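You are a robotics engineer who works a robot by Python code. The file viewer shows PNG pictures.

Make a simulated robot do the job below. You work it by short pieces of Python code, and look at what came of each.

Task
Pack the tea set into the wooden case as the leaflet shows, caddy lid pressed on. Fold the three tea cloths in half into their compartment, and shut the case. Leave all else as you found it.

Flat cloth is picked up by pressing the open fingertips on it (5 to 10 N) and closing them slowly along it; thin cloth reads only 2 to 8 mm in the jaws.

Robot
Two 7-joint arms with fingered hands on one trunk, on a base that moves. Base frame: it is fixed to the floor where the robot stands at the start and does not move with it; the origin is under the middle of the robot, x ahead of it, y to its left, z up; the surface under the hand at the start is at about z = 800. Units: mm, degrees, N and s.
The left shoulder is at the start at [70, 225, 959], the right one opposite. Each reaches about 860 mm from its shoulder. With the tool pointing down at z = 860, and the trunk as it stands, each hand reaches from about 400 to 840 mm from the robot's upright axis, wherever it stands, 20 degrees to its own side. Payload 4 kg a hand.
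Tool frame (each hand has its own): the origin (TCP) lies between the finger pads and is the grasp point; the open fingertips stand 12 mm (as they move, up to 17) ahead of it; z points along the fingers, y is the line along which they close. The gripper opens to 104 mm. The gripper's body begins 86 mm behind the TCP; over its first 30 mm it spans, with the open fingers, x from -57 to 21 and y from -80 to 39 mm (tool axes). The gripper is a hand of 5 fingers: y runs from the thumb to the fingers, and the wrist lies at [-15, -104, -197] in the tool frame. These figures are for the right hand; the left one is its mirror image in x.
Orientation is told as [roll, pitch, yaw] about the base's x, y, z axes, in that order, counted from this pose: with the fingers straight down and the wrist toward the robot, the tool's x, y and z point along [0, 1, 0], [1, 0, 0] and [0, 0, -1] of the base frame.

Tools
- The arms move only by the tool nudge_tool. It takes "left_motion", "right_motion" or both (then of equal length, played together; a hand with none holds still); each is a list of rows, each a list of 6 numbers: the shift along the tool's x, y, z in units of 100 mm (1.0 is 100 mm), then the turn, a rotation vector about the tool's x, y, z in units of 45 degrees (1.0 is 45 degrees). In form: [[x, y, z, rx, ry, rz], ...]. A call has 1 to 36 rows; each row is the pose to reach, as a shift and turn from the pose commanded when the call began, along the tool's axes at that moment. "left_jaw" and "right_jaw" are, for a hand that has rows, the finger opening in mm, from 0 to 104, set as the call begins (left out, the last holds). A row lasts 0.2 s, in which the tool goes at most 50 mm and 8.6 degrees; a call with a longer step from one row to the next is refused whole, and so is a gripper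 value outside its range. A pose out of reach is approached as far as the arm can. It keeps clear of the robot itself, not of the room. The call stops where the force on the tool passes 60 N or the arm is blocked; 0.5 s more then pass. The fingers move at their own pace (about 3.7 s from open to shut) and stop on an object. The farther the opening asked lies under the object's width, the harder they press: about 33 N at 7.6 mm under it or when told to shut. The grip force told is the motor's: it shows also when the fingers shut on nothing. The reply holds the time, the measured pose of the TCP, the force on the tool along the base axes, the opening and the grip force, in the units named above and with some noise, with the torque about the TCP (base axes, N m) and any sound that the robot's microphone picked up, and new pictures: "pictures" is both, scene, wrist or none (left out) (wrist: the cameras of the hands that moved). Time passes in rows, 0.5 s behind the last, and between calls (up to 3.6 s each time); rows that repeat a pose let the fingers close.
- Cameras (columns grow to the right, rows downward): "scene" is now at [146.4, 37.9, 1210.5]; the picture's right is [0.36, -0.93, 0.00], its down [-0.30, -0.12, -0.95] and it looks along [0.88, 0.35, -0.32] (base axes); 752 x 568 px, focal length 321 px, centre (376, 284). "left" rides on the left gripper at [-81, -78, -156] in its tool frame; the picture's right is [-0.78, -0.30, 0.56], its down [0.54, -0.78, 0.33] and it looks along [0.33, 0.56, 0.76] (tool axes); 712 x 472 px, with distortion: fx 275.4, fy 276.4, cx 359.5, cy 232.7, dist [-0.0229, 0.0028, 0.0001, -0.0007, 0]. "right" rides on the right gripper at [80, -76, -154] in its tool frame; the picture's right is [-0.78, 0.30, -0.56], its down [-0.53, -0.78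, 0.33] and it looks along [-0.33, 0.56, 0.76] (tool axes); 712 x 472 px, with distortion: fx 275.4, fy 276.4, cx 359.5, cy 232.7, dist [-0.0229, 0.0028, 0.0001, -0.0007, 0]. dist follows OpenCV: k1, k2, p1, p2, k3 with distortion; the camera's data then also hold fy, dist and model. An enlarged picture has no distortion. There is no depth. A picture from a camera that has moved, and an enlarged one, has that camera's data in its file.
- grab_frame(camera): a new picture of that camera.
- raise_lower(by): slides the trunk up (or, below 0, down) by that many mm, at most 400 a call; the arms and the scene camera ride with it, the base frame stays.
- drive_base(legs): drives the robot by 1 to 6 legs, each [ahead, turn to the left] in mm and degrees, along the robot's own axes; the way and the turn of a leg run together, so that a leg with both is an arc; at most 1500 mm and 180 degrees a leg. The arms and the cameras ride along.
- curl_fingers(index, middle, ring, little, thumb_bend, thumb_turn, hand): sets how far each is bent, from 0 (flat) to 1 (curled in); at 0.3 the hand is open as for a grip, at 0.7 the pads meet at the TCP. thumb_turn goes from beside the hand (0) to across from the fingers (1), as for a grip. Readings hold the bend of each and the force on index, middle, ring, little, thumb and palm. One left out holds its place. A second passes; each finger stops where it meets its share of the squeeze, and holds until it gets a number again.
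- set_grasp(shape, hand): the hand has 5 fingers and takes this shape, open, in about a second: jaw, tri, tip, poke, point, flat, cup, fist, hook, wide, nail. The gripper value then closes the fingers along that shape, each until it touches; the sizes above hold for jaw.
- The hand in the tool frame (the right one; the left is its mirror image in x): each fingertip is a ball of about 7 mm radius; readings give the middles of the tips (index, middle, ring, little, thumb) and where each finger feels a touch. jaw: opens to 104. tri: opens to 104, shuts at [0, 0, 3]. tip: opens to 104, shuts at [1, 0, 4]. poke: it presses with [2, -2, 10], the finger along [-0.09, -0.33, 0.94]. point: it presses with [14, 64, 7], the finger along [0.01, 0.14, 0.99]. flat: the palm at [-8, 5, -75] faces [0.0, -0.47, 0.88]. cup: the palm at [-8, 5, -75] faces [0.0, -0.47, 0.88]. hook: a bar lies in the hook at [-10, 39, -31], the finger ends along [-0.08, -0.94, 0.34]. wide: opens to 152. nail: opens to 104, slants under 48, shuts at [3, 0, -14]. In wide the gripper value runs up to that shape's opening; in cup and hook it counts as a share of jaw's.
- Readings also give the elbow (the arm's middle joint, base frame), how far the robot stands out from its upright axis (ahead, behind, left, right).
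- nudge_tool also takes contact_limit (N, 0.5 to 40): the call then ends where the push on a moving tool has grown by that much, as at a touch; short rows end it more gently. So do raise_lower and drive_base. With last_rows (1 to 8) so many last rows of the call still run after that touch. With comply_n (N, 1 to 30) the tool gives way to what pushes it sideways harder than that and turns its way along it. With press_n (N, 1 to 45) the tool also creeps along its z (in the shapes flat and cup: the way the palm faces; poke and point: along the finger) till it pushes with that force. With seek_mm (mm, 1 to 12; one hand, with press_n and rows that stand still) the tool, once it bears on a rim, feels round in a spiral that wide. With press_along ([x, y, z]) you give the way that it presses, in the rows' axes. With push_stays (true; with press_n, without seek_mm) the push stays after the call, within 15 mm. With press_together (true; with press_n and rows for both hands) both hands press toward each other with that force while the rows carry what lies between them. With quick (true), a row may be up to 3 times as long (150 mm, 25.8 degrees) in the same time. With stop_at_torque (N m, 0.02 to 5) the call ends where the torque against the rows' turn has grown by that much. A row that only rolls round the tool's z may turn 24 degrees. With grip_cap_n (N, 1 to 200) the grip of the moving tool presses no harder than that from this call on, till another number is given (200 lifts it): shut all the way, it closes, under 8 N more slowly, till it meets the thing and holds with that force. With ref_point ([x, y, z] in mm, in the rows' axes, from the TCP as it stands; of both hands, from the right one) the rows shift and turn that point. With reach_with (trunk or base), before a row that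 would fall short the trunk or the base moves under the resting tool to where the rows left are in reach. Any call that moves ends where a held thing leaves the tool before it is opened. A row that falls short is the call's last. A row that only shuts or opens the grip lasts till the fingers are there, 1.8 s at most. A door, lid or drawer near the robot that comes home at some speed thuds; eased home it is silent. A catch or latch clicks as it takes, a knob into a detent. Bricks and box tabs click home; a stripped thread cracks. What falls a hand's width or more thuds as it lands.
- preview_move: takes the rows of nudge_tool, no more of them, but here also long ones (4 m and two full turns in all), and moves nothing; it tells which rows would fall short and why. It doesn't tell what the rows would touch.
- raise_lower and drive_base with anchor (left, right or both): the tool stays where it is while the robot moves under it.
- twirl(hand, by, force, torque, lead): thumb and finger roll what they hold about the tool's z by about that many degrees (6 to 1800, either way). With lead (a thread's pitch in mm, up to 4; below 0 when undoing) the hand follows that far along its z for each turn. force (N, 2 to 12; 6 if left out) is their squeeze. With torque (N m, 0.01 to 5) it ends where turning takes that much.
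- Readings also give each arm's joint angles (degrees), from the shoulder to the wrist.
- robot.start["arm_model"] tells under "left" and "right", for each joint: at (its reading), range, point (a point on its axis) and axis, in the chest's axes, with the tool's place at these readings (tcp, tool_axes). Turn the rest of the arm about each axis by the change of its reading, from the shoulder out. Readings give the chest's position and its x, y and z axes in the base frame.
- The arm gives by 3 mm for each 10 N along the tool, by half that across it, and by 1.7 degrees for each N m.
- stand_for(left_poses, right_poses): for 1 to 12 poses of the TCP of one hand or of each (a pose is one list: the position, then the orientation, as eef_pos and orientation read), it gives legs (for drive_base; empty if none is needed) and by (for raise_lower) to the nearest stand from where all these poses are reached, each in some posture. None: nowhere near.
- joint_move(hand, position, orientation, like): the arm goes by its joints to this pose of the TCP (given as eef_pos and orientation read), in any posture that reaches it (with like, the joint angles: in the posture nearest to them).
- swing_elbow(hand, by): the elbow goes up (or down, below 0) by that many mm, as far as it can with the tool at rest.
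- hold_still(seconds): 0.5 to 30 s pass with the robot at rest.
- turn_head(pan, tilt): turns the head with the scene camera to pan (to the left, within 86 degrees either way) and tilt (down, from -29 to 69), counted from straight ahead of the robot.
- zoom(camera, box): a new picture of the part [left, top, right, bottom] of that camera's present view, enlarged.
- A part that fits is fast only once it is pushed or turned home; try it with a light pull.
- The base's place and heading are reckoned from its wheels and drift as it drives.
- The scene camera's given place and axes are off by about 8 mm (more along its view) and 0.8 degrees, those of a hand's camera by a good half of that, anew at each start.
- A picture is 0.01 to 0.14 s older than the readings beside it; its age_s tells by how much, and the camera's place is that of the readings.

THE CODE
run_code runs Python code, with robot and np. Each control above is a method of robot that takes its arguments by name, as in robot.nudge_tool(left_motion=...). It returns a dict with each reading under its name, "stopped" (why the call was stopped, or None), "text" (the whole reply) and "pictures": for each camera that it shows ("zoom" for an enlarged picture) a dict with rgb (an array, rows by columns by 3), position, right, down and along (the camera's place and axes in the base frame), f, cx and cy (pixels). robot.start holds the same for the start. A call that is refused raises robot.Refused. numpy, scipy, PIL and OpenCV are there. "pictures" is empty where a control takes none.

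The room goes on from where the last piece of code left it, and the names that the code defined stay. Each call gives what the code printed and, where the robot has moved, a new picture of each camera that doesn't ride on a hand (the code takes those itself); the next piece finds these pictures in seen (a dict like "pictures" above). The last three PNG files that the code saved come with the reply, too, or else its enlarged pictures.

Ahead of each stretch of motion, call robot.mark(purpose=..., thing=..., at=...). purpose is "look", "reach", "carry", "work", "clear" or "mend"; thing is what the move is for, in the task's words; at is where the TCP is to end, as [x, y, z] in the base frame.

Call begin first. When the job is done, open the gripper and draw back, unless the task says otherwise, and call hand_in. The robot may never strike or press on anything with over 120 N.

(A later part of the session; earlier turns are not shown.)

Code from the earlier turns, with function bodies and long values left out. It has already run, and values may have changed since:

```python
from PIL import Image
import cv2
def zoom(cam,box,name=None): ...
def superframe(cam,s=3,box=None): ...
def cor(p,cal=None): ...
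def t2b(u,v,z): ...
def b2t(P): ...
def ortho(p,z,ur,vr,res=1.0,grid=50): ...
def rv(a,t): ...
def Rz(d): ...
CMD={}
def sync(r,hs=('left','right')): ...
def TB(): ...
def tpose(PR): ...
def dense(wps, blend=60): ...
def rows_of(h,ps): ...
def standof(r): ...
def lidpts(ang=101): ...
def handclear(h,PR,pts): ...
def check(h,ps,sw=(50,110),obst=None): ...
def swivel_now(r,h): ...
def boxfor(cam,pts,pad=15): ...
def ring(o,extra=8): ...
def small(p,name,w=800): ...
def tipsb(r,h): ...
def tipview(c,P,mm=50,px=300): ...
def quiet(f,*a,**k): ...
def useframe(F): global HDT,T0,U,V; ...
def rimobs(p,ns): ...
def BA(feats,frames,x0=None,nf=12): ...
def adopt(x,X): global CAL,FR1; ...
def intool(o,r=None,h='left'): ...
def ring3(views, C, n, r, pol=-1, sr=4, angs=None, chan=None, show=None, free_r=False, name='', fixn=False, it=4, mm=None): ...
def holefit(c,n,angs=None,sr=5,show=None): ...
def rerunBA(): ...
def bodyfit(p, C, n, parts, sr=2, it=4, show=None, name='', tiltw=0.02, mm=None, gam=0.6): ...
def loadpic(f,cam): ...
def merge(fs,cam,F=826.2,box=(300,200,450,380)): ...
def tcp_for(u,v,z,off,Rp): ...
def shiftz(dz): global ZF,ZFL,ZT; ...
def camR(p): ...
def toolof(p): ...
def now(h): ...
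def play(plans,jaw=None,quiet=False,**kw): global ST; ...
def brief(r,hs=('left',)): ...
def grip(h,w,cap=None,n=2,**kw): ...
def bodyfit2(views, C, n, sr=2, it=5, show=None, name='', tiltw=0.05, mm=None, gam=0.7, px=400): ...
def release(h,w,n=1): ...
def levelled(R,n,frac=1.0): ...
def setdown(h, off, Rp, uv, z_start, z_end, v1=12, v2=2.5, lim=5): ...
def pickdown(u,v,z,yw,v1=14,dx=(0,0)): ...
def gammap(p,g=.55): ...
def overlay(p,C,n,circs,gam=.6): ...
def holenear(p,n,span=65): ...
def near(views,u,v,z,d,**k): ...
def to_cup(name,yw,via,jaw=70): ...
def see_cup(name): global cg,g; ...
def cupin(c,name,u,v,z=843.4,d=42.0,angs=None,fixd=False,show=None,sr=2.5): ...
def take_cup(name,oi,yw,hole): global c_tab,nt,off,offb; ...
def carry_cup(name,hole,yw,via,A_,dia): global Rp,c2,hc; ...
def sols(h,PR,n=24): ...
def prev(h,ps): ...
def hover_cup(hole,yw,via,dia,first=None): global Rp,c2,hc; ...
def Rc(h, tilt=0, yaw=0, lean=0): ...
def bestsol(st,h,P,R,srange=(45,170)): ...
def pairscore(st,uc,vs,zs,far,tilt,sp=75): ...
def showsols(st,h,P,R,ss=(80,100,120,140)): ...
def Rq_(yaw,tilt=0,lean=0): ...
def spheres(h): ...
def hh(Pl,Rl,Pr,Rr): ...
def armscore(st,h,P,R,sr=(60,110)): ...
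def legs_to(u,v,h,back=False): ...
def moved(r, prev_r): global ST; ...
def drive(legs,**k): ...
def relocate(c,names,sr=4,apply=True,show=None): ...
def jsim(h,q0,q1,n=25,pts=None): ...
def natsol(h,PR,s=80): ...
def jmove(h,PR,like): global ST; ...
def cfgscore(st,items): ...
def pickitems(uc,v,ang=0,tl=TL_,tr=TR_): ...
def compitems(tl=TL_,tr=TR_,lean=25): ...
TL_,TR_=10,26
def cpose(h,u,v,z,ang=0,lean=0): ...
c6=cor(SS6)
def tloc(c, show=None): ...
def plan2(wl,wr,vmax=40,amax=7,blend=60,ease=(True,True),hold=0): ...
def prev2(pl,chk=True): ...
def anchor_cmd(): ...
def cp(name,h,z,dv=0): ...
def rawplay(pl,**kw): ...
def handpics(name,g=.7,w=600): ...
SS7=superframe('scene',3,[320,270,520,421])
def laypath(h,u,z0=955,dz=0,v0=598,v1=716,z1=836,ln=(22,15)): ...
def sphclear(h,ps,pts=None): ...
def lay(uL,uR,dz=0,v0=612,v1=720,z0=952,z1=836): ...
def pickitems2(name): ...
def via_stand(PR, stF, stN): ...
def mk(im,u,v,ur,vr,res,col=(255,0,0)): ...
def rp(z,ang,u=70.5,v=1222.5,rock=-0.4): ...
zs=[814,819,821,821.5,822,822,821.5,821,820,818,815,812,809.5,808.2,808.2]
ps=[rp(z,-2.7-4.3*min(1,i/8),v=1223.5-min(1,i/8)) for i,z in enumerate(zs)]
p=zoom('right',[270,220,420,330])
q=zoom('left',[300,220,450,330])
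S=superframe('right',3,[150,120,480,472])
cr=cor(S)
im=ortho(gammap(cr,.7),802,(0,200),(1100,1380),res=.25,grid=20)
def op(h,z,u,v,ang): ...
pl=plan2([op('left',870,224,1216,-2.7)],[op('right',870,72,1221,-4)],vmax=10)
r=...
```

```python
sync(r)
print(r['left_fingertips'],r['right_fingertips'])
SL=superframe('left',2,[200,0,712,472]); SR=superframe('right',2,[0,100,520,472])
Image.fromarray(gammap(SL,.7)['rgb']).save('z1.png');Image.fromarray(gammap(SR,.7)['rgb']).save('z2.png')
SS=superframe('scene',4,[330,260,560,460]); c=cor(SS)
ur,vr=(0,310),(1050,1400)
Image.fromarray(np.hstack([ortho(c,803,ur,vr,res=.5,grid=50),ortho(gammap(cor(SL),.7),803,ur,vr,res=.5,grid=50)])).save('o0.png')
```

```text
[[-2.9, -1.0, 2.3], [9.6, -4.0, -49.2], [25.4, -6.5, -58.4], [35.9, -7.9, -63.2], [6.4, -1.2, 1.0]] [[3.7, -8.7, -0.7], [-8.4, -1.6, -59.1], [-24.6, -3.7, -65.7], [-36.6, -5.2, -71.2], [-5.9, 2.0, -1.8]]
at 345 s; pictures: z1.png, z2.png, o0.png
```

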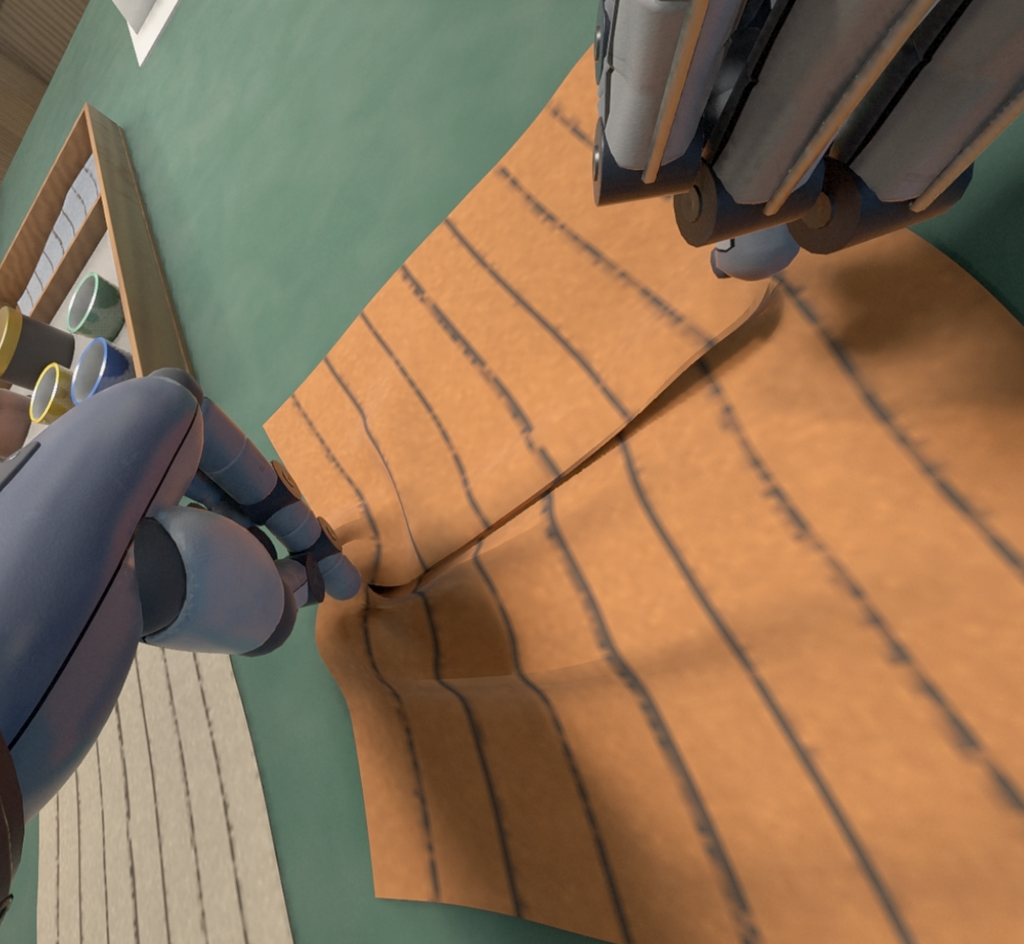

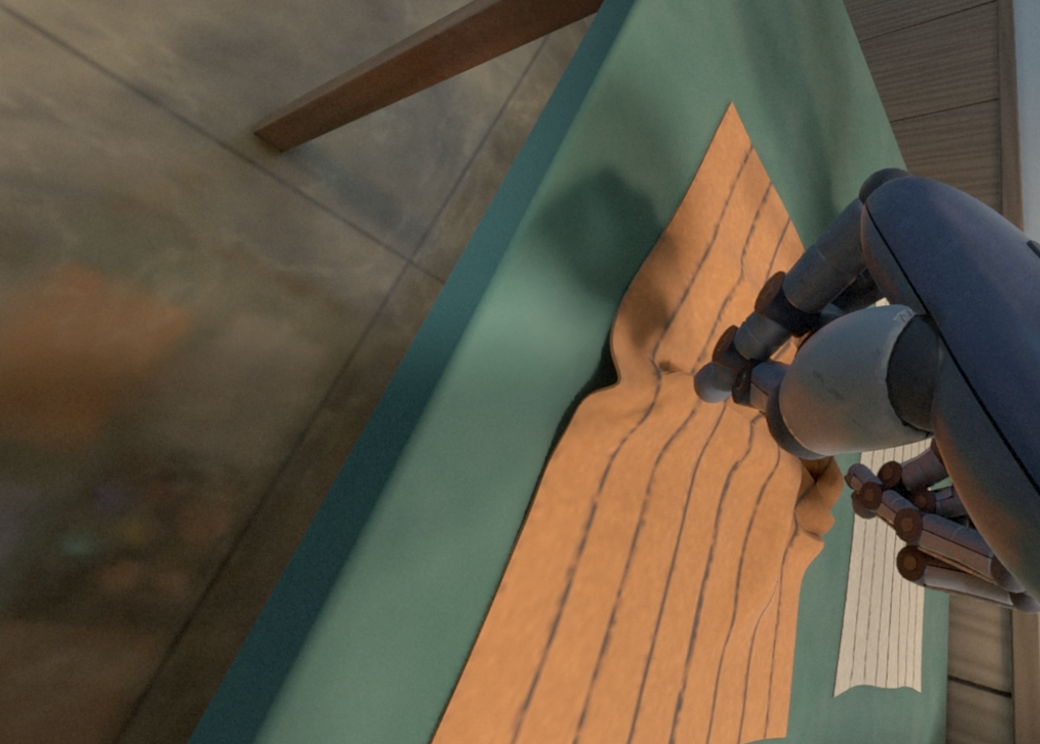

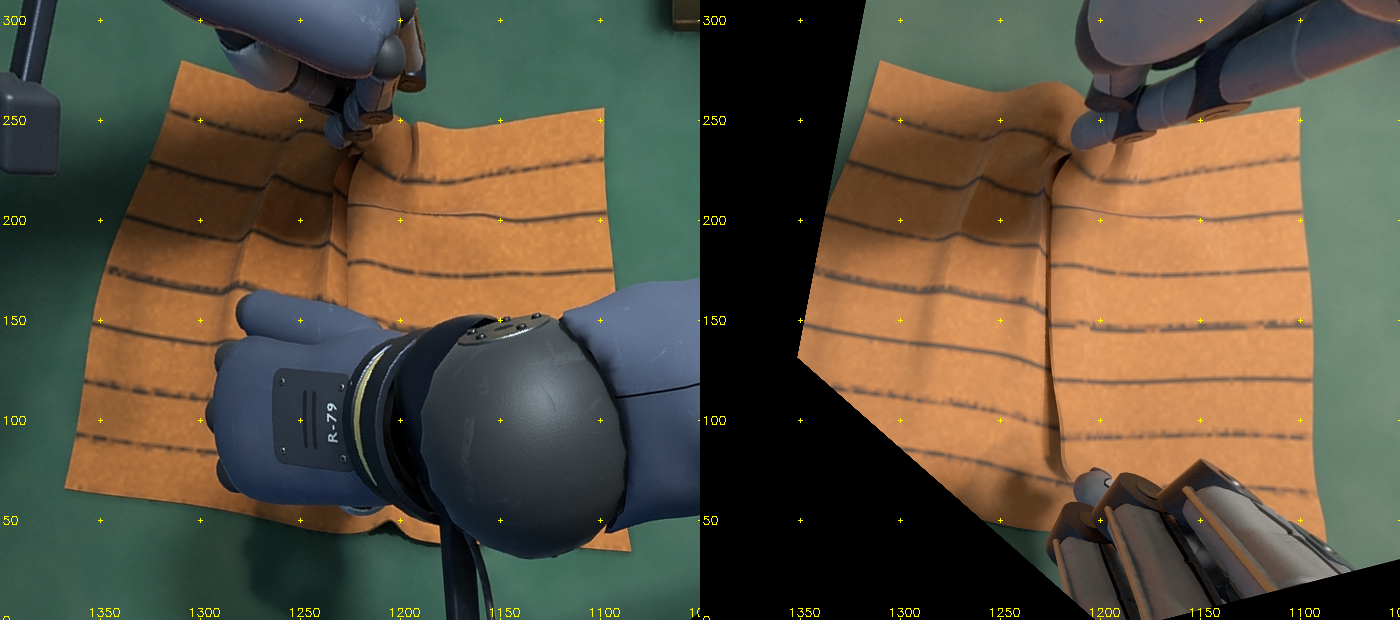

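```python
SL=superframe('left',4,[330,180,600,472]); Image.fromarray(gammap(SL,.7)['rgb']).save('z1.png')
SR=superframe('right',5,[260,200,500,460]); Image.fromarray(gammap(SR,.7)['rgb']).save('z2.png')
SS=superframe('scene',6,[355,290,515,400]); Image.fromarray(SS['rgb']).save('z3.png')
```

```text
at 345 s; pictures: z1.png, z2.png, z3.png
```

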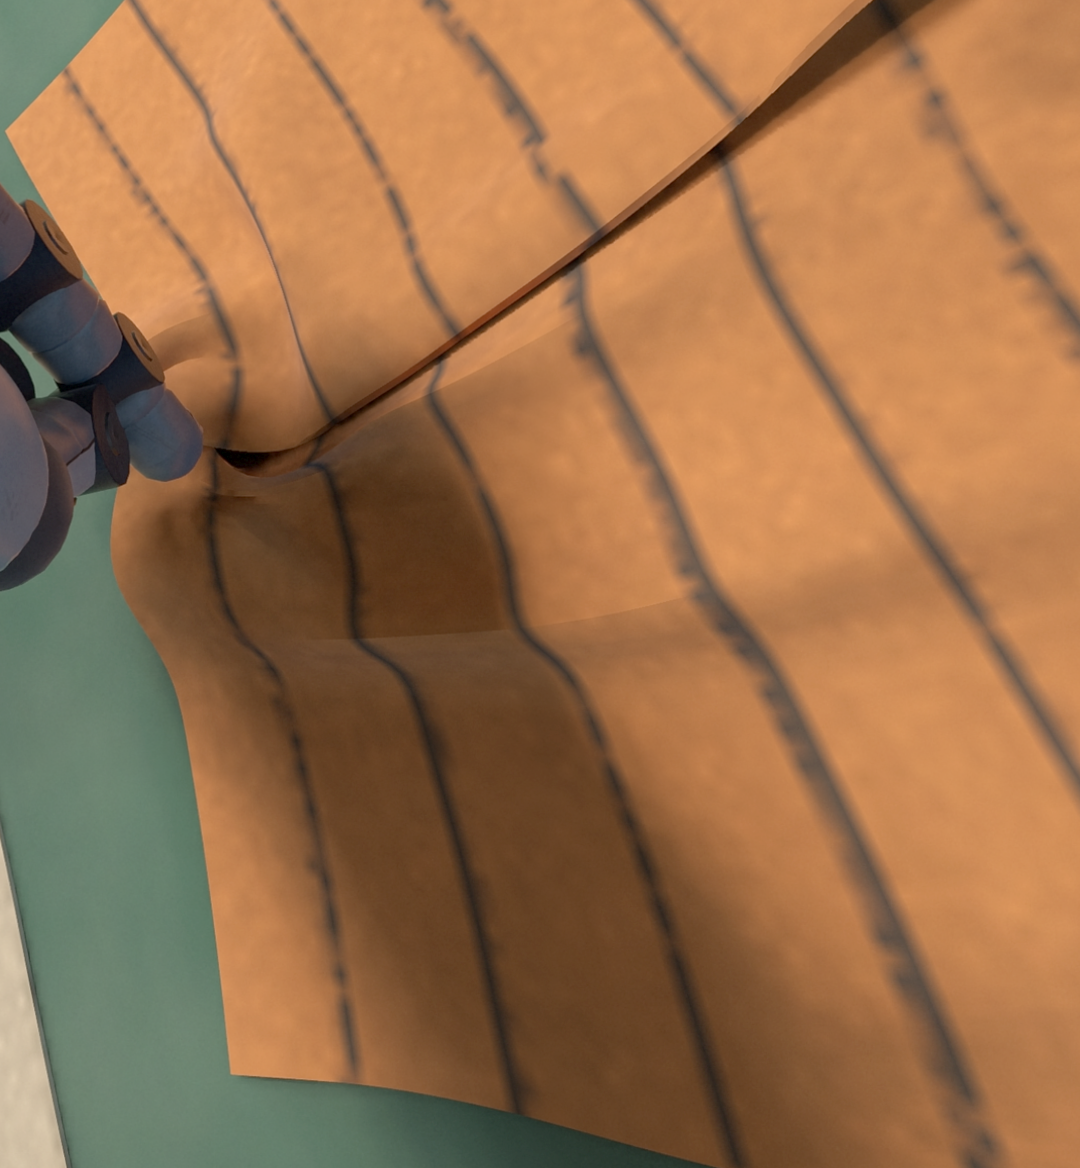

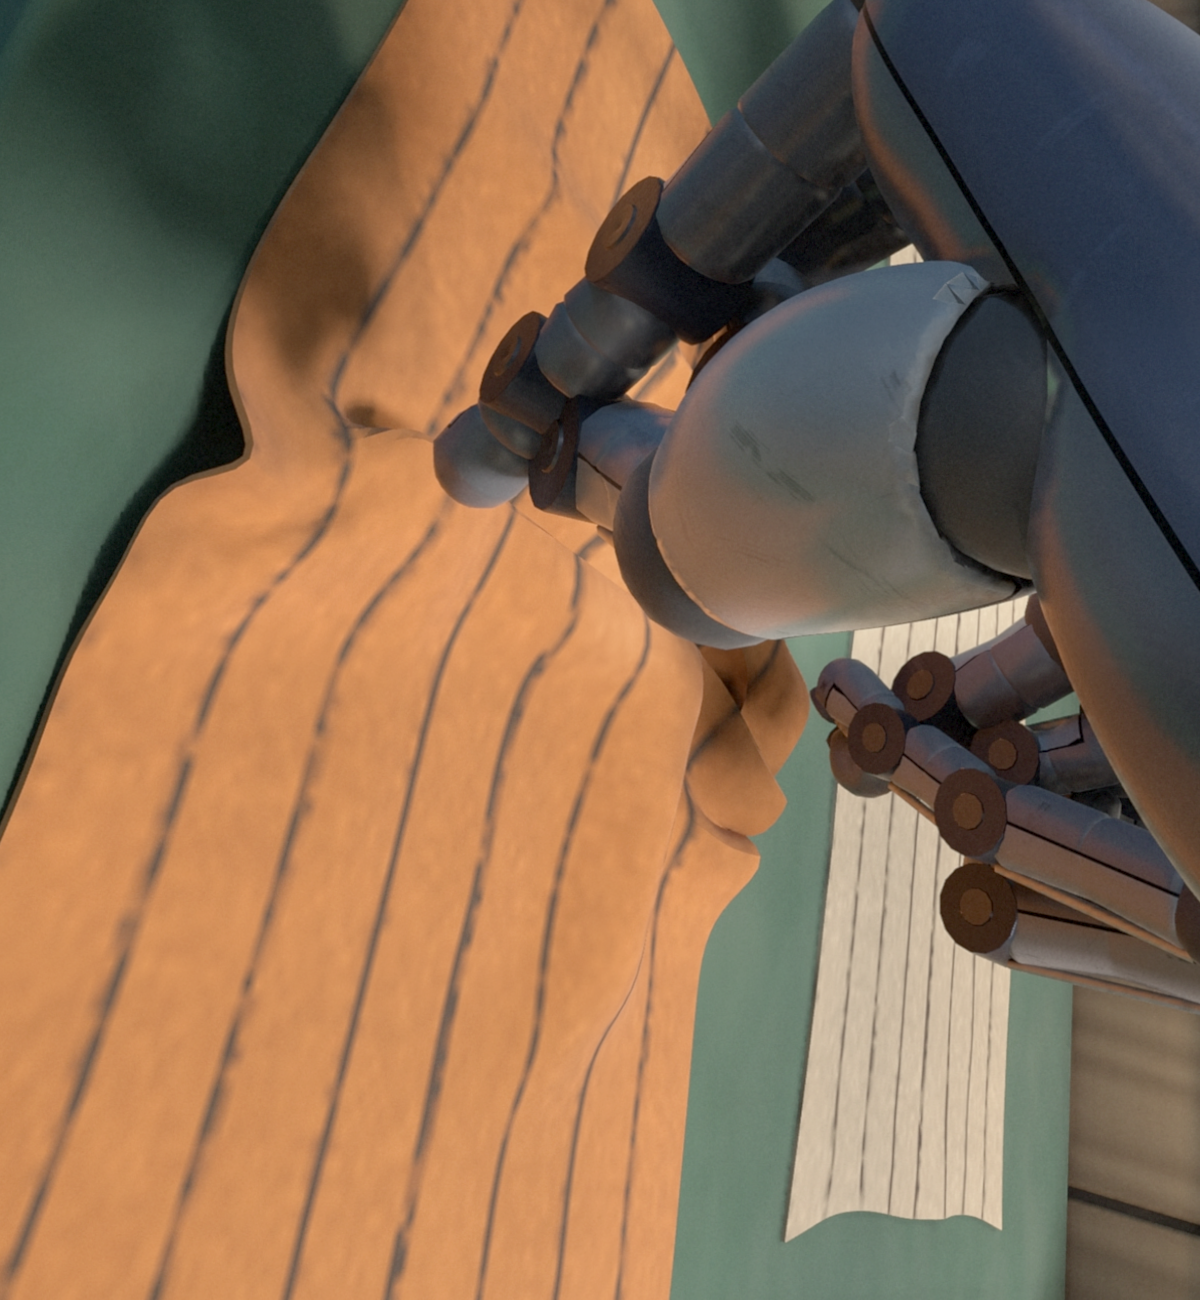

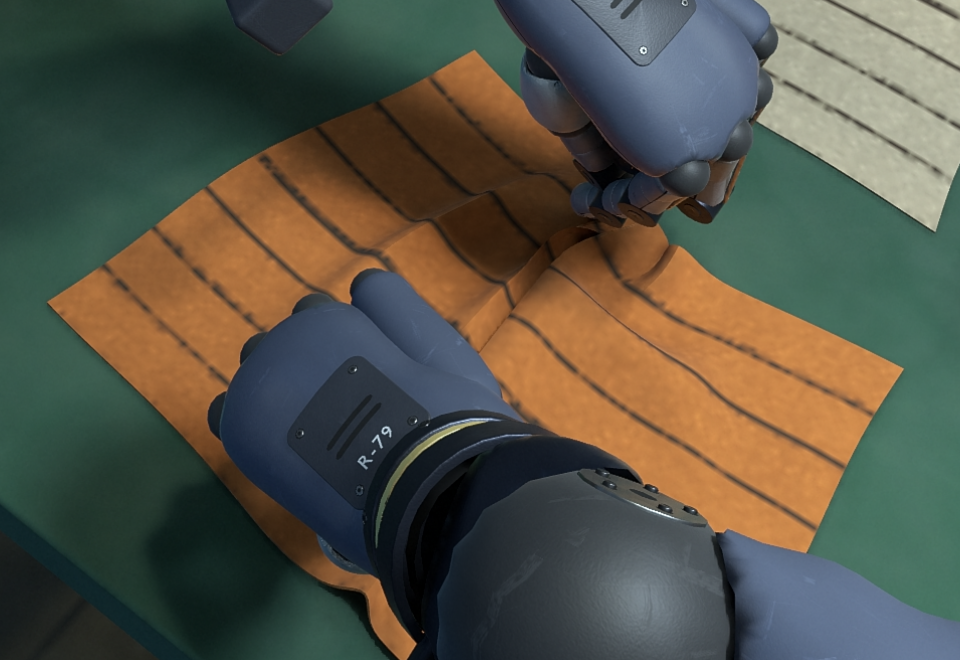

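```python
def hp(h,u,v,z,ang,rock=0,tilt=None):
    t=(TL_ if h=='left' else TR_) if tilt is None else tilt
    R=TB()@Rz(ang)@Rq_(-90 if h=='left' else 90,t,0)
    return t2b(u,v,z),R@rv(np.array([1.,0,0]),np.radians(rock))
print(tpose(CMD['left']),tpose(CMD['right']))
zs=[837,837,836.5,836,835.5,835,834,833,831,828,824,819.5,815,811.5,809,808.3]
n=len(zs)
L=[hp('left',224.7+(226-224.7)*min(1,i/8),1217+2*min(1,i/8),z,-3-2*min(1,i/8),-0.7) for i,z in enumerate(zs)]
Rr=[hp('right',71.6,1222.3-2.3*min(1,i/8),z-0.3,-5.4-1.6*min(1,i/8),-0.3) for i,z in enumerate(zs)]
pl={'left':L,'right':Rr}
if prev2(pl):
    robot.mark(purpose='mend',thing='orange tea cloth',at=[float(x) for x in L[-1][0]])
    r=rawplay(pl,jaw={'left':34,'right':76})
    print(r.get('left_touch'),r.get('right_touch'))
    if not r['stopped']:
        m=14
        L2=[hp('left',226+7*(i+1)/m,1219,808.3-2.3*(i+1)/m,-5,-0.5) for i in range(m)]
        R2=[hp('right',71.6,1220,808-2*min(1,(i+1)/6),-7,-0.3) for i in range(m)]
        r=rawplay({'left':L2,'right':R2},jaw=104)
        print(r.get('left_touch'),r.get('right_touch'),r['left_fingertips'],r['right_fingertips'])
    a=handpics('z0.png',w=750)
    SS=superframe('scene',4,[330,260,560,460]); c=cor(SS); SL=superframe('left',2,[200,0,712,472])
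    ur,vr=(0,310),(1030,1410)
    Image.fromarray(np.hstack([ortho(c,803,ur,vr,res=.5,grid=50),ortho(gammap(cor(SL),.7),803,ur,vr,res=.5,grid=50)])).save('o0.png')
```

```text
[ 224.7 1216.9  837.1    9.9   -0.6  -93. ] [  71.6 1222.3  836.9  -25.9   -0.4   84.6]
['every row is in reach']
rows 16 hand gap 51
L tcp [ 225.9 1218.6  812.9   10.1   -0.5  -94.9] F(uvz) [-0.2 -4.8  8. ] w 33.0 g 0.1 ff [0.2, 0.0, 0.0, 0.0, 6.0, 0.0] elb [ -61. 1427. 1108.] q [ 61.  22. -82.  56. 109. -57. -92.]
R tcp [  70.2 1220.4  810.7  -26.    -0.3   83. ] F(uvz) [3.2 3.  3.4] w 76.9 g 0.1 ff [0.6, 0.0, 0.0, 0.0, 3.7, 0.0] elb [  35.  821. 1036.] q [ 47.  13. -94.  99.   8. -58.  23.]
t 348.3 stopped:   chest z 1258.2
[None, None, None, None, [-3.7, -29.1, 11.7]] [[3.4, 49.9, 10.7], None, None, None, [2.1, -53.3, 10.6]]
L tcp [ 231.2 1218.7  810.2   10.1   -0.5  -94.9] F(uvz) [-5.7 -5.7  6.8] w 91.1 g 0.1 ff [0.1, 0.0, 0.0, 0.1, 0.1, 0.0] elb [ -57. 1419. 1107.] q [ 61.  20. -82.  54. 109. -58. -94.]
R tcp [  70.  1221.1  810.1  -26.    -0.5   83.1] F(uvz) [3.4 3.3 5.3] w 94.1 g 0.1 ff [1.0, 0.1, 0.0, 0.1, 0.0, 0.0] elb [  34.  821. 1036.] q [ 47.  13. -94.  99.   8. -58.  23.]
t 352.4 stopped:   chest z 1258.1
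None [[3.5, 56.2, 10.0], None, None, None, None] [[-0.2, 55.3, 2.6], [9.5, -3.4, -47.5], [24.8, -6.7, -55.5], [36.0, -8.0, -62.3], [-0.9, -59.3, 2.3]] [[1.3, 51.1, 4.3], [-8.9, -4.2, -46.9], [-24.9, -7.1, -55.7], [-37.6, -7.9, -62.2], [-1.3, -57.8, 2.4]]
at 357 s; pictures: scene, z0.png, o0.png
```

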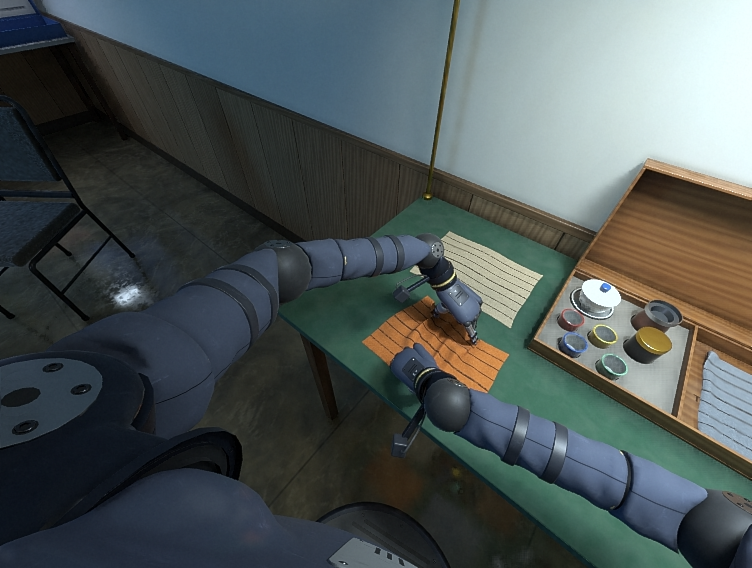

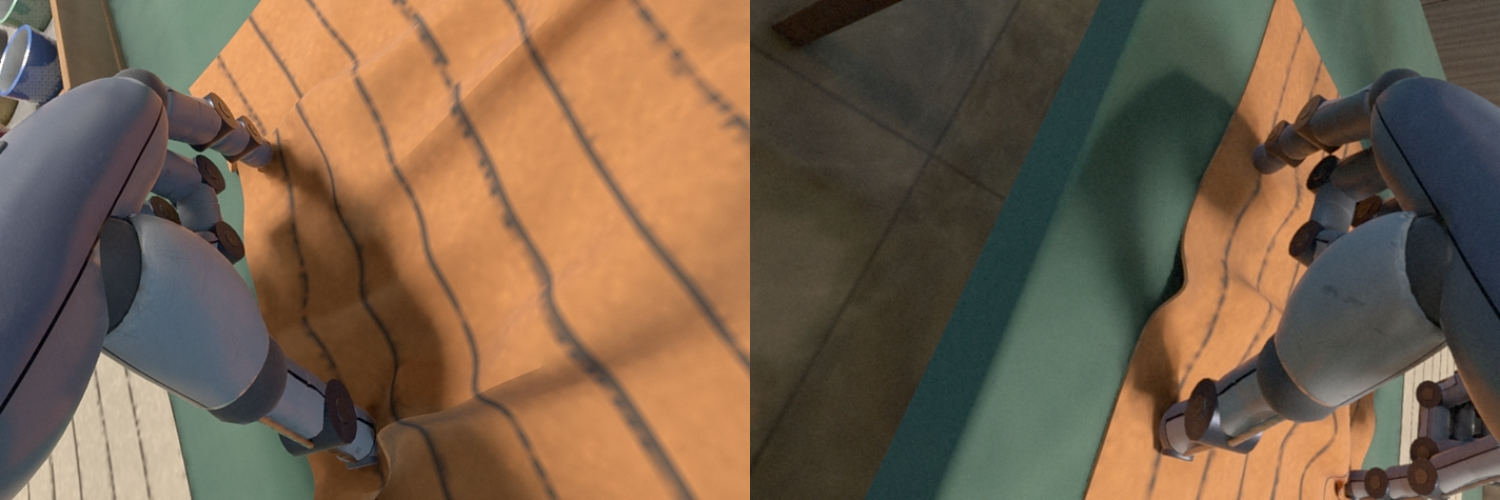

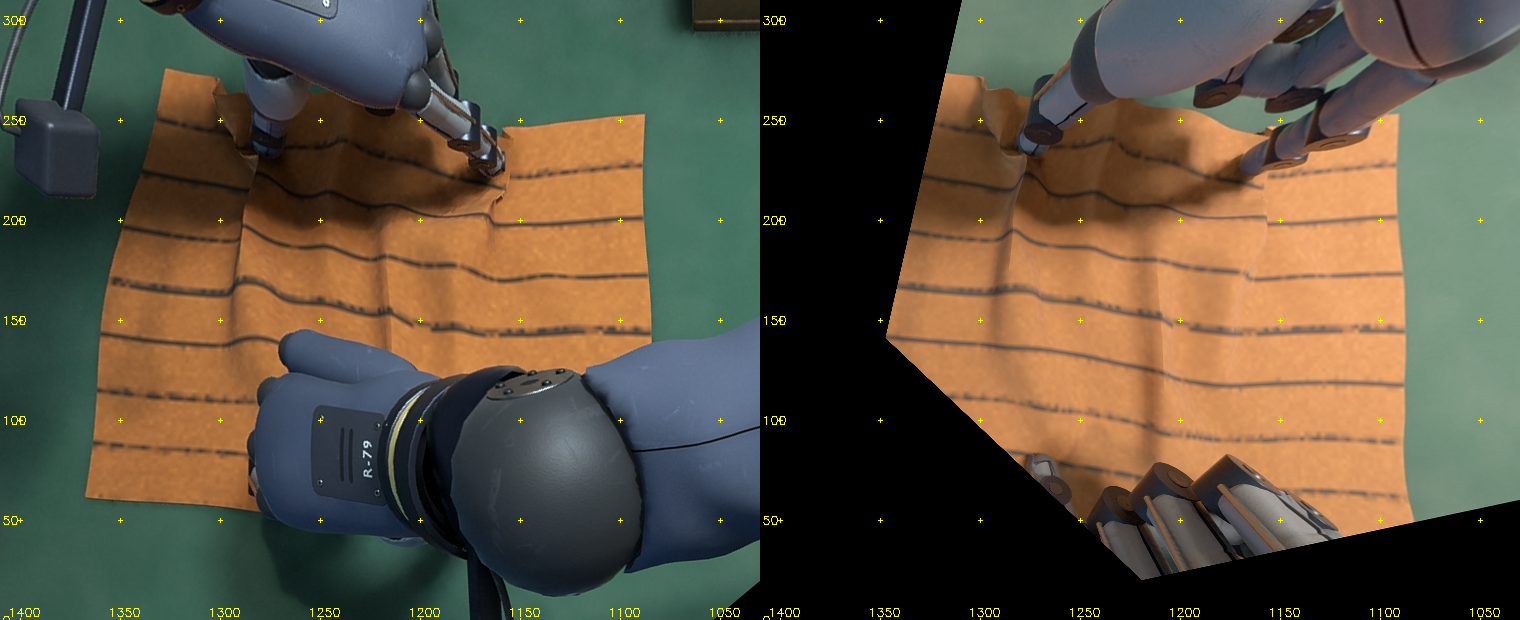

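```python
SB=superframe('scene',6,[660,330,752,470]); Image.fromarray(SB['rgb']).save('z3.png')
SL=superframe('left',3,[330,60,712,472]); Image.fromarray(gammap(SL,.7)['rgb']).save('z1.png')
SR=superframe('right',4,[240,170,480,472]); Image.fromarray(gammap(SR,.7)['rgb']).save('z2.png')
SS=superframe('scene',6,[355,290,515,440])
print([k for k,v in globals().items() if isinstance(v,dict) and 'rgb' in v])
```

```text
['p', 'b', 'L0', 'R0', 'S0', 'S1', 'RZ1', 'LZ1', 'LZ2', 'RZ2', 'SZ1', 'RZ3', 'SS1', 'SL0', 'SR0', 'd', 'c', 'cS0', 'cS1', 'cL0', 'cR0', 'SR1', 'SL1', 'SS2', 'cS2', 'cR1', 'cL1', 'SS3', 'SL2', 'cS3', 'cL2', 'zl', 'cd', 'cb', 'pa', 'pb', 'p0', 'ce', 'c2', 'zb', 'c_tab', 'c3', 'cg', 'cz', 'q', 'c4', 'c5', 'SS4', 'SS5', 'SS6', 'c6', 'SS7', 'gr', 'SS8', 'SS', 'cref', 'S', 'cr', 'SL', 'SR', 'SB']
at 367 s; pictures: z3.png, z1.png, z2.png
```

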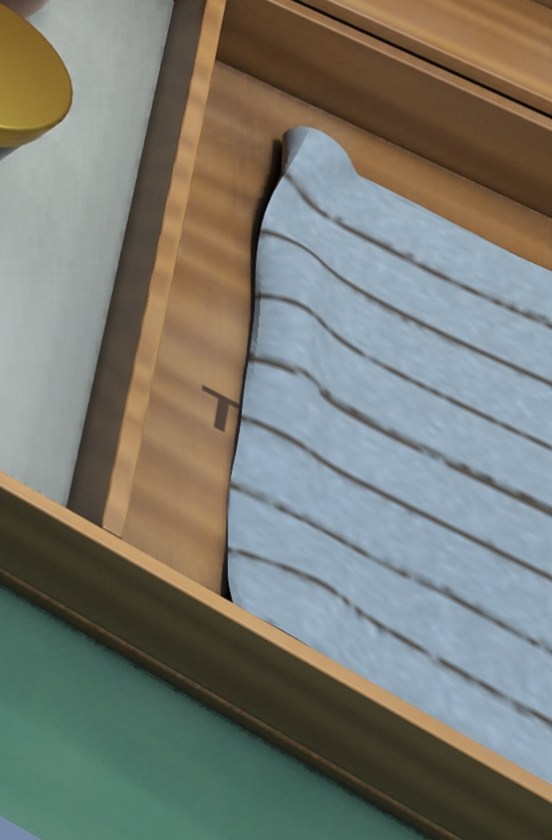

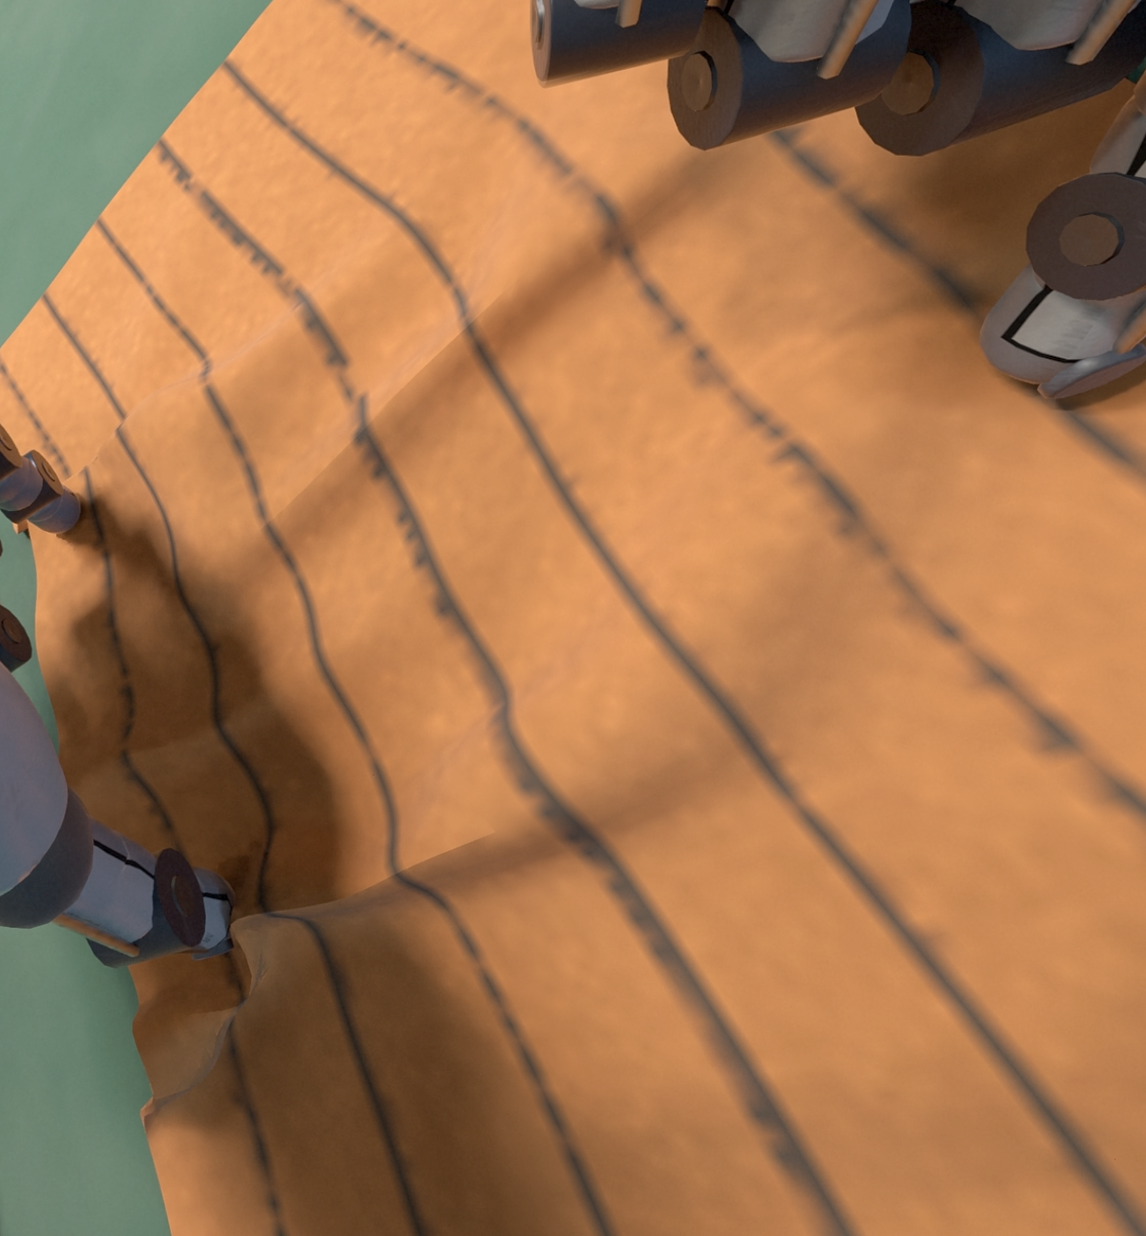

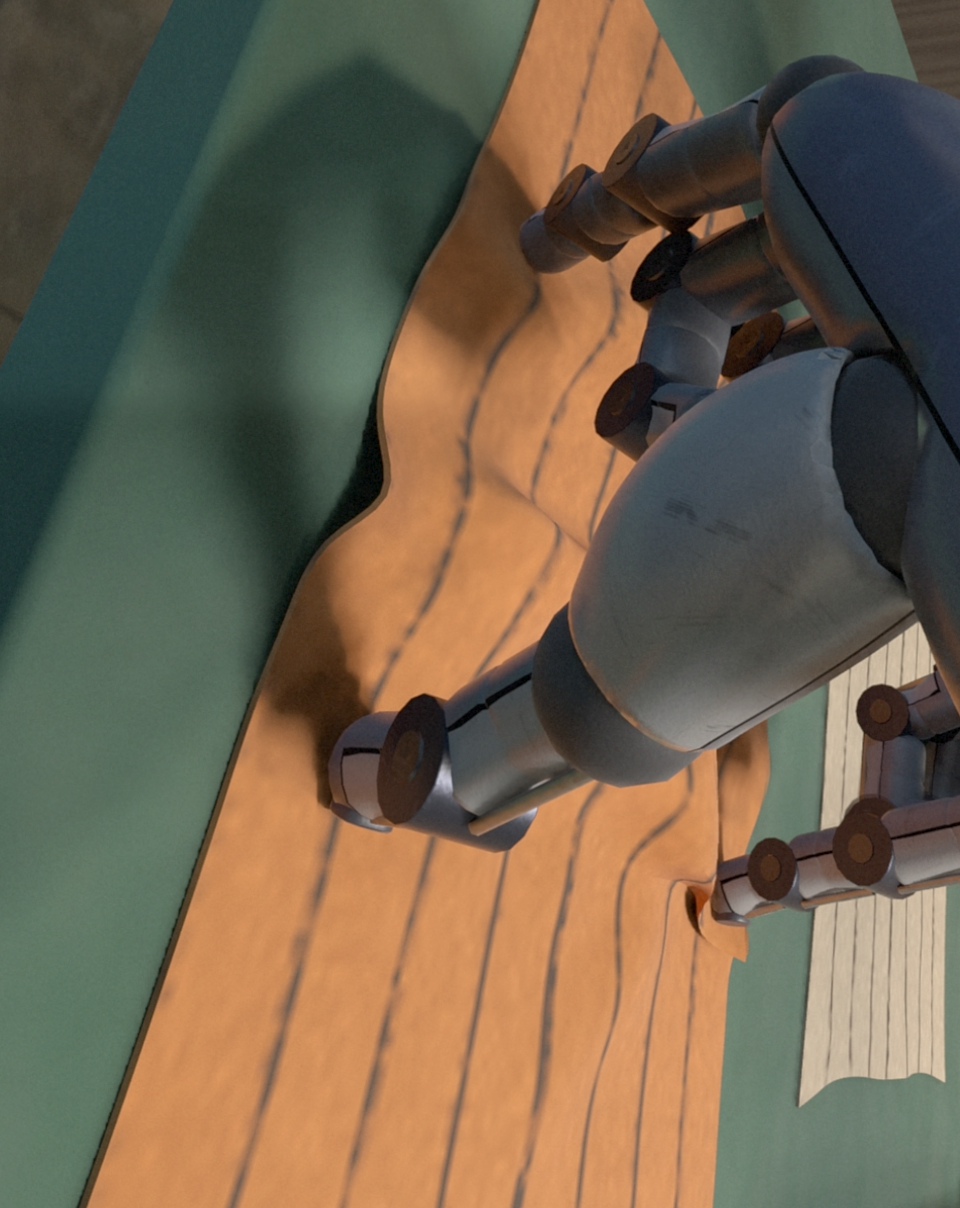

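```python
for k in ['S0','S1','SS1','SS2','SS3','SS4','SS5','SS6','SS7','SS8','SL0','SL1','SL2','SR0','SR1','c2','c3','c4','c5','c6']:
    p=globals()[k];print(k,p['rgb'].shape,round(p['f']),b2t(np.array(p['position'])).round(),(TB().T@np.array(p['along'])).round(2))
ims=[cv2.resize(globals()[k]['rgb'],(400,300)) for k in ['S0','S1','SS1','SS2','SS3','SS4','SS5','SS6','SS7','SS8','SL0','SL1']]
Image.fromarray(np.vstack([np.hstack(ims[i*4:i*4+4]) for i in range(3)])).save('z0.png')
```

```text
S0 (568, 752, 3) 321 [-162.  293. 1210.] [ 0.7  0.6 -0.3]
S1 (568, 752, 3) 321 [-143.  233. 1182.] [ 0.8  0.1 -0.6]
SS1 (1704, 2256, 3) 963 [-143.  233. 1182.] [ 0.8  0.1 -0.6]
SS2 (1104, 1620, 3) 963 [-143.  233. 1482.] [ 0.8  0.1 -0.6]
SS3 (1704, 2256, 3) 963 [ -55.  454. 1461.] [ 0.7  0.1 -0.7]
SS4 (870, 600, 3) 963 [ -55.  455. 1463.] [ 0.7  0.1 -0.7]
SS5 (1020, 1560, 3) 963 [ -42.  867. 1460.] [ 0.6 -0.1 -0.8]
SS6 (750, 1380, 3) 963 [-205.  990. 1459.] [ 0.6 -0.1 -0.8]
SS7 (453, 600, 3) 963 [-203.  988. 1458.] [ 0.6 -0.1 -0.8]
SS8 (870, 1320, 3) 963 [ -43.  868. 1457.] [ 0.6 -0.1 -0.8]
SL0 (1416, 2136, 3) 826 [  11.  610. 1351.] [ 0.4  0.5 -0.8]
SL1 (1236, 1236, 3) 826 [  12.  610. 1650.] [ 0.4  0.5 -0.8]
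SL2 (1416, 2136, 3) 826 [ 290.  287. 1651.] [ 0.6 -0.3 -0.8]
SR0 (1416, 2136, 3) 826 [ 142.  400. 1330.] [ 0.6 -0.1 -0.8]
SR1 (1416, 2136, 3) 826 [ 143.  400. 1628.] [ 0.6 -0.1 -0.8]
c2 (720, 720, 3) 1102 [ 317.  870. 1030.] [ 0.6  0.2 -0.8]
c3 (684, 660, 3) 551 [ 319.  870. 1001.] [ 0.6  0.2 -0.8]
c4 (840, 800, 3) 1102 [ 452.  746. 1033.] [ 0.1  0.7 -0.8]
c5 (1020, 1560, 3) 963 [ -42.  871. 1464.] [ 0.6 -0.1 -0.8]
c6 (750, 1380, 3) 963 [-205.  993. 1464.] [ 0.6 -0.1 -0.8]
at 367 s; pictures: z0.png
```

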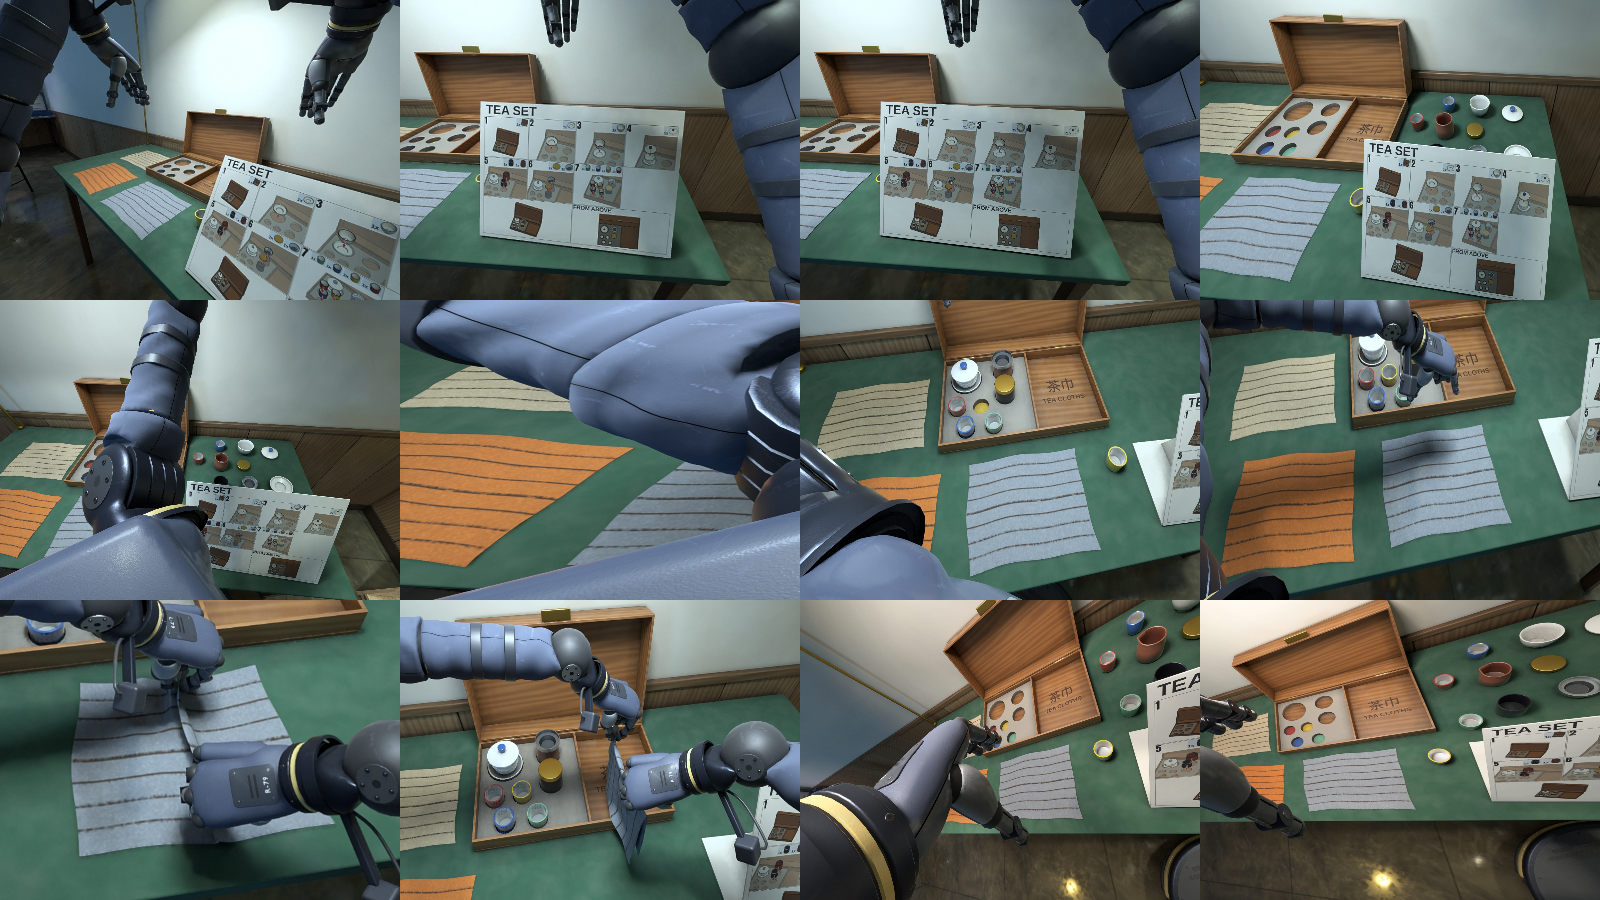

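```python
ur,vr=(0,290),(1050,1410)
a=ortho(c6,802,ur,vr,res=.3,grid=50);Image.fromarray(a).save('o1.png')
SL=superframe('left',3,[300,0,712,472]);cl=cor(SL);cs=cor(SS)
Image.fromarray(ortho(gammap(cl,.7),802,ur,vr,res=.3,grid=50)).save('o2.png')
Image.fromarray(cv2.resize(SS7['rgb'],None,fx=2,fy=2,interpolation=cv2.INTER_CUBIC)).save('z0.png')
```

```text
at 372 s; pictures: o1.png, o2.png, z0.png
```

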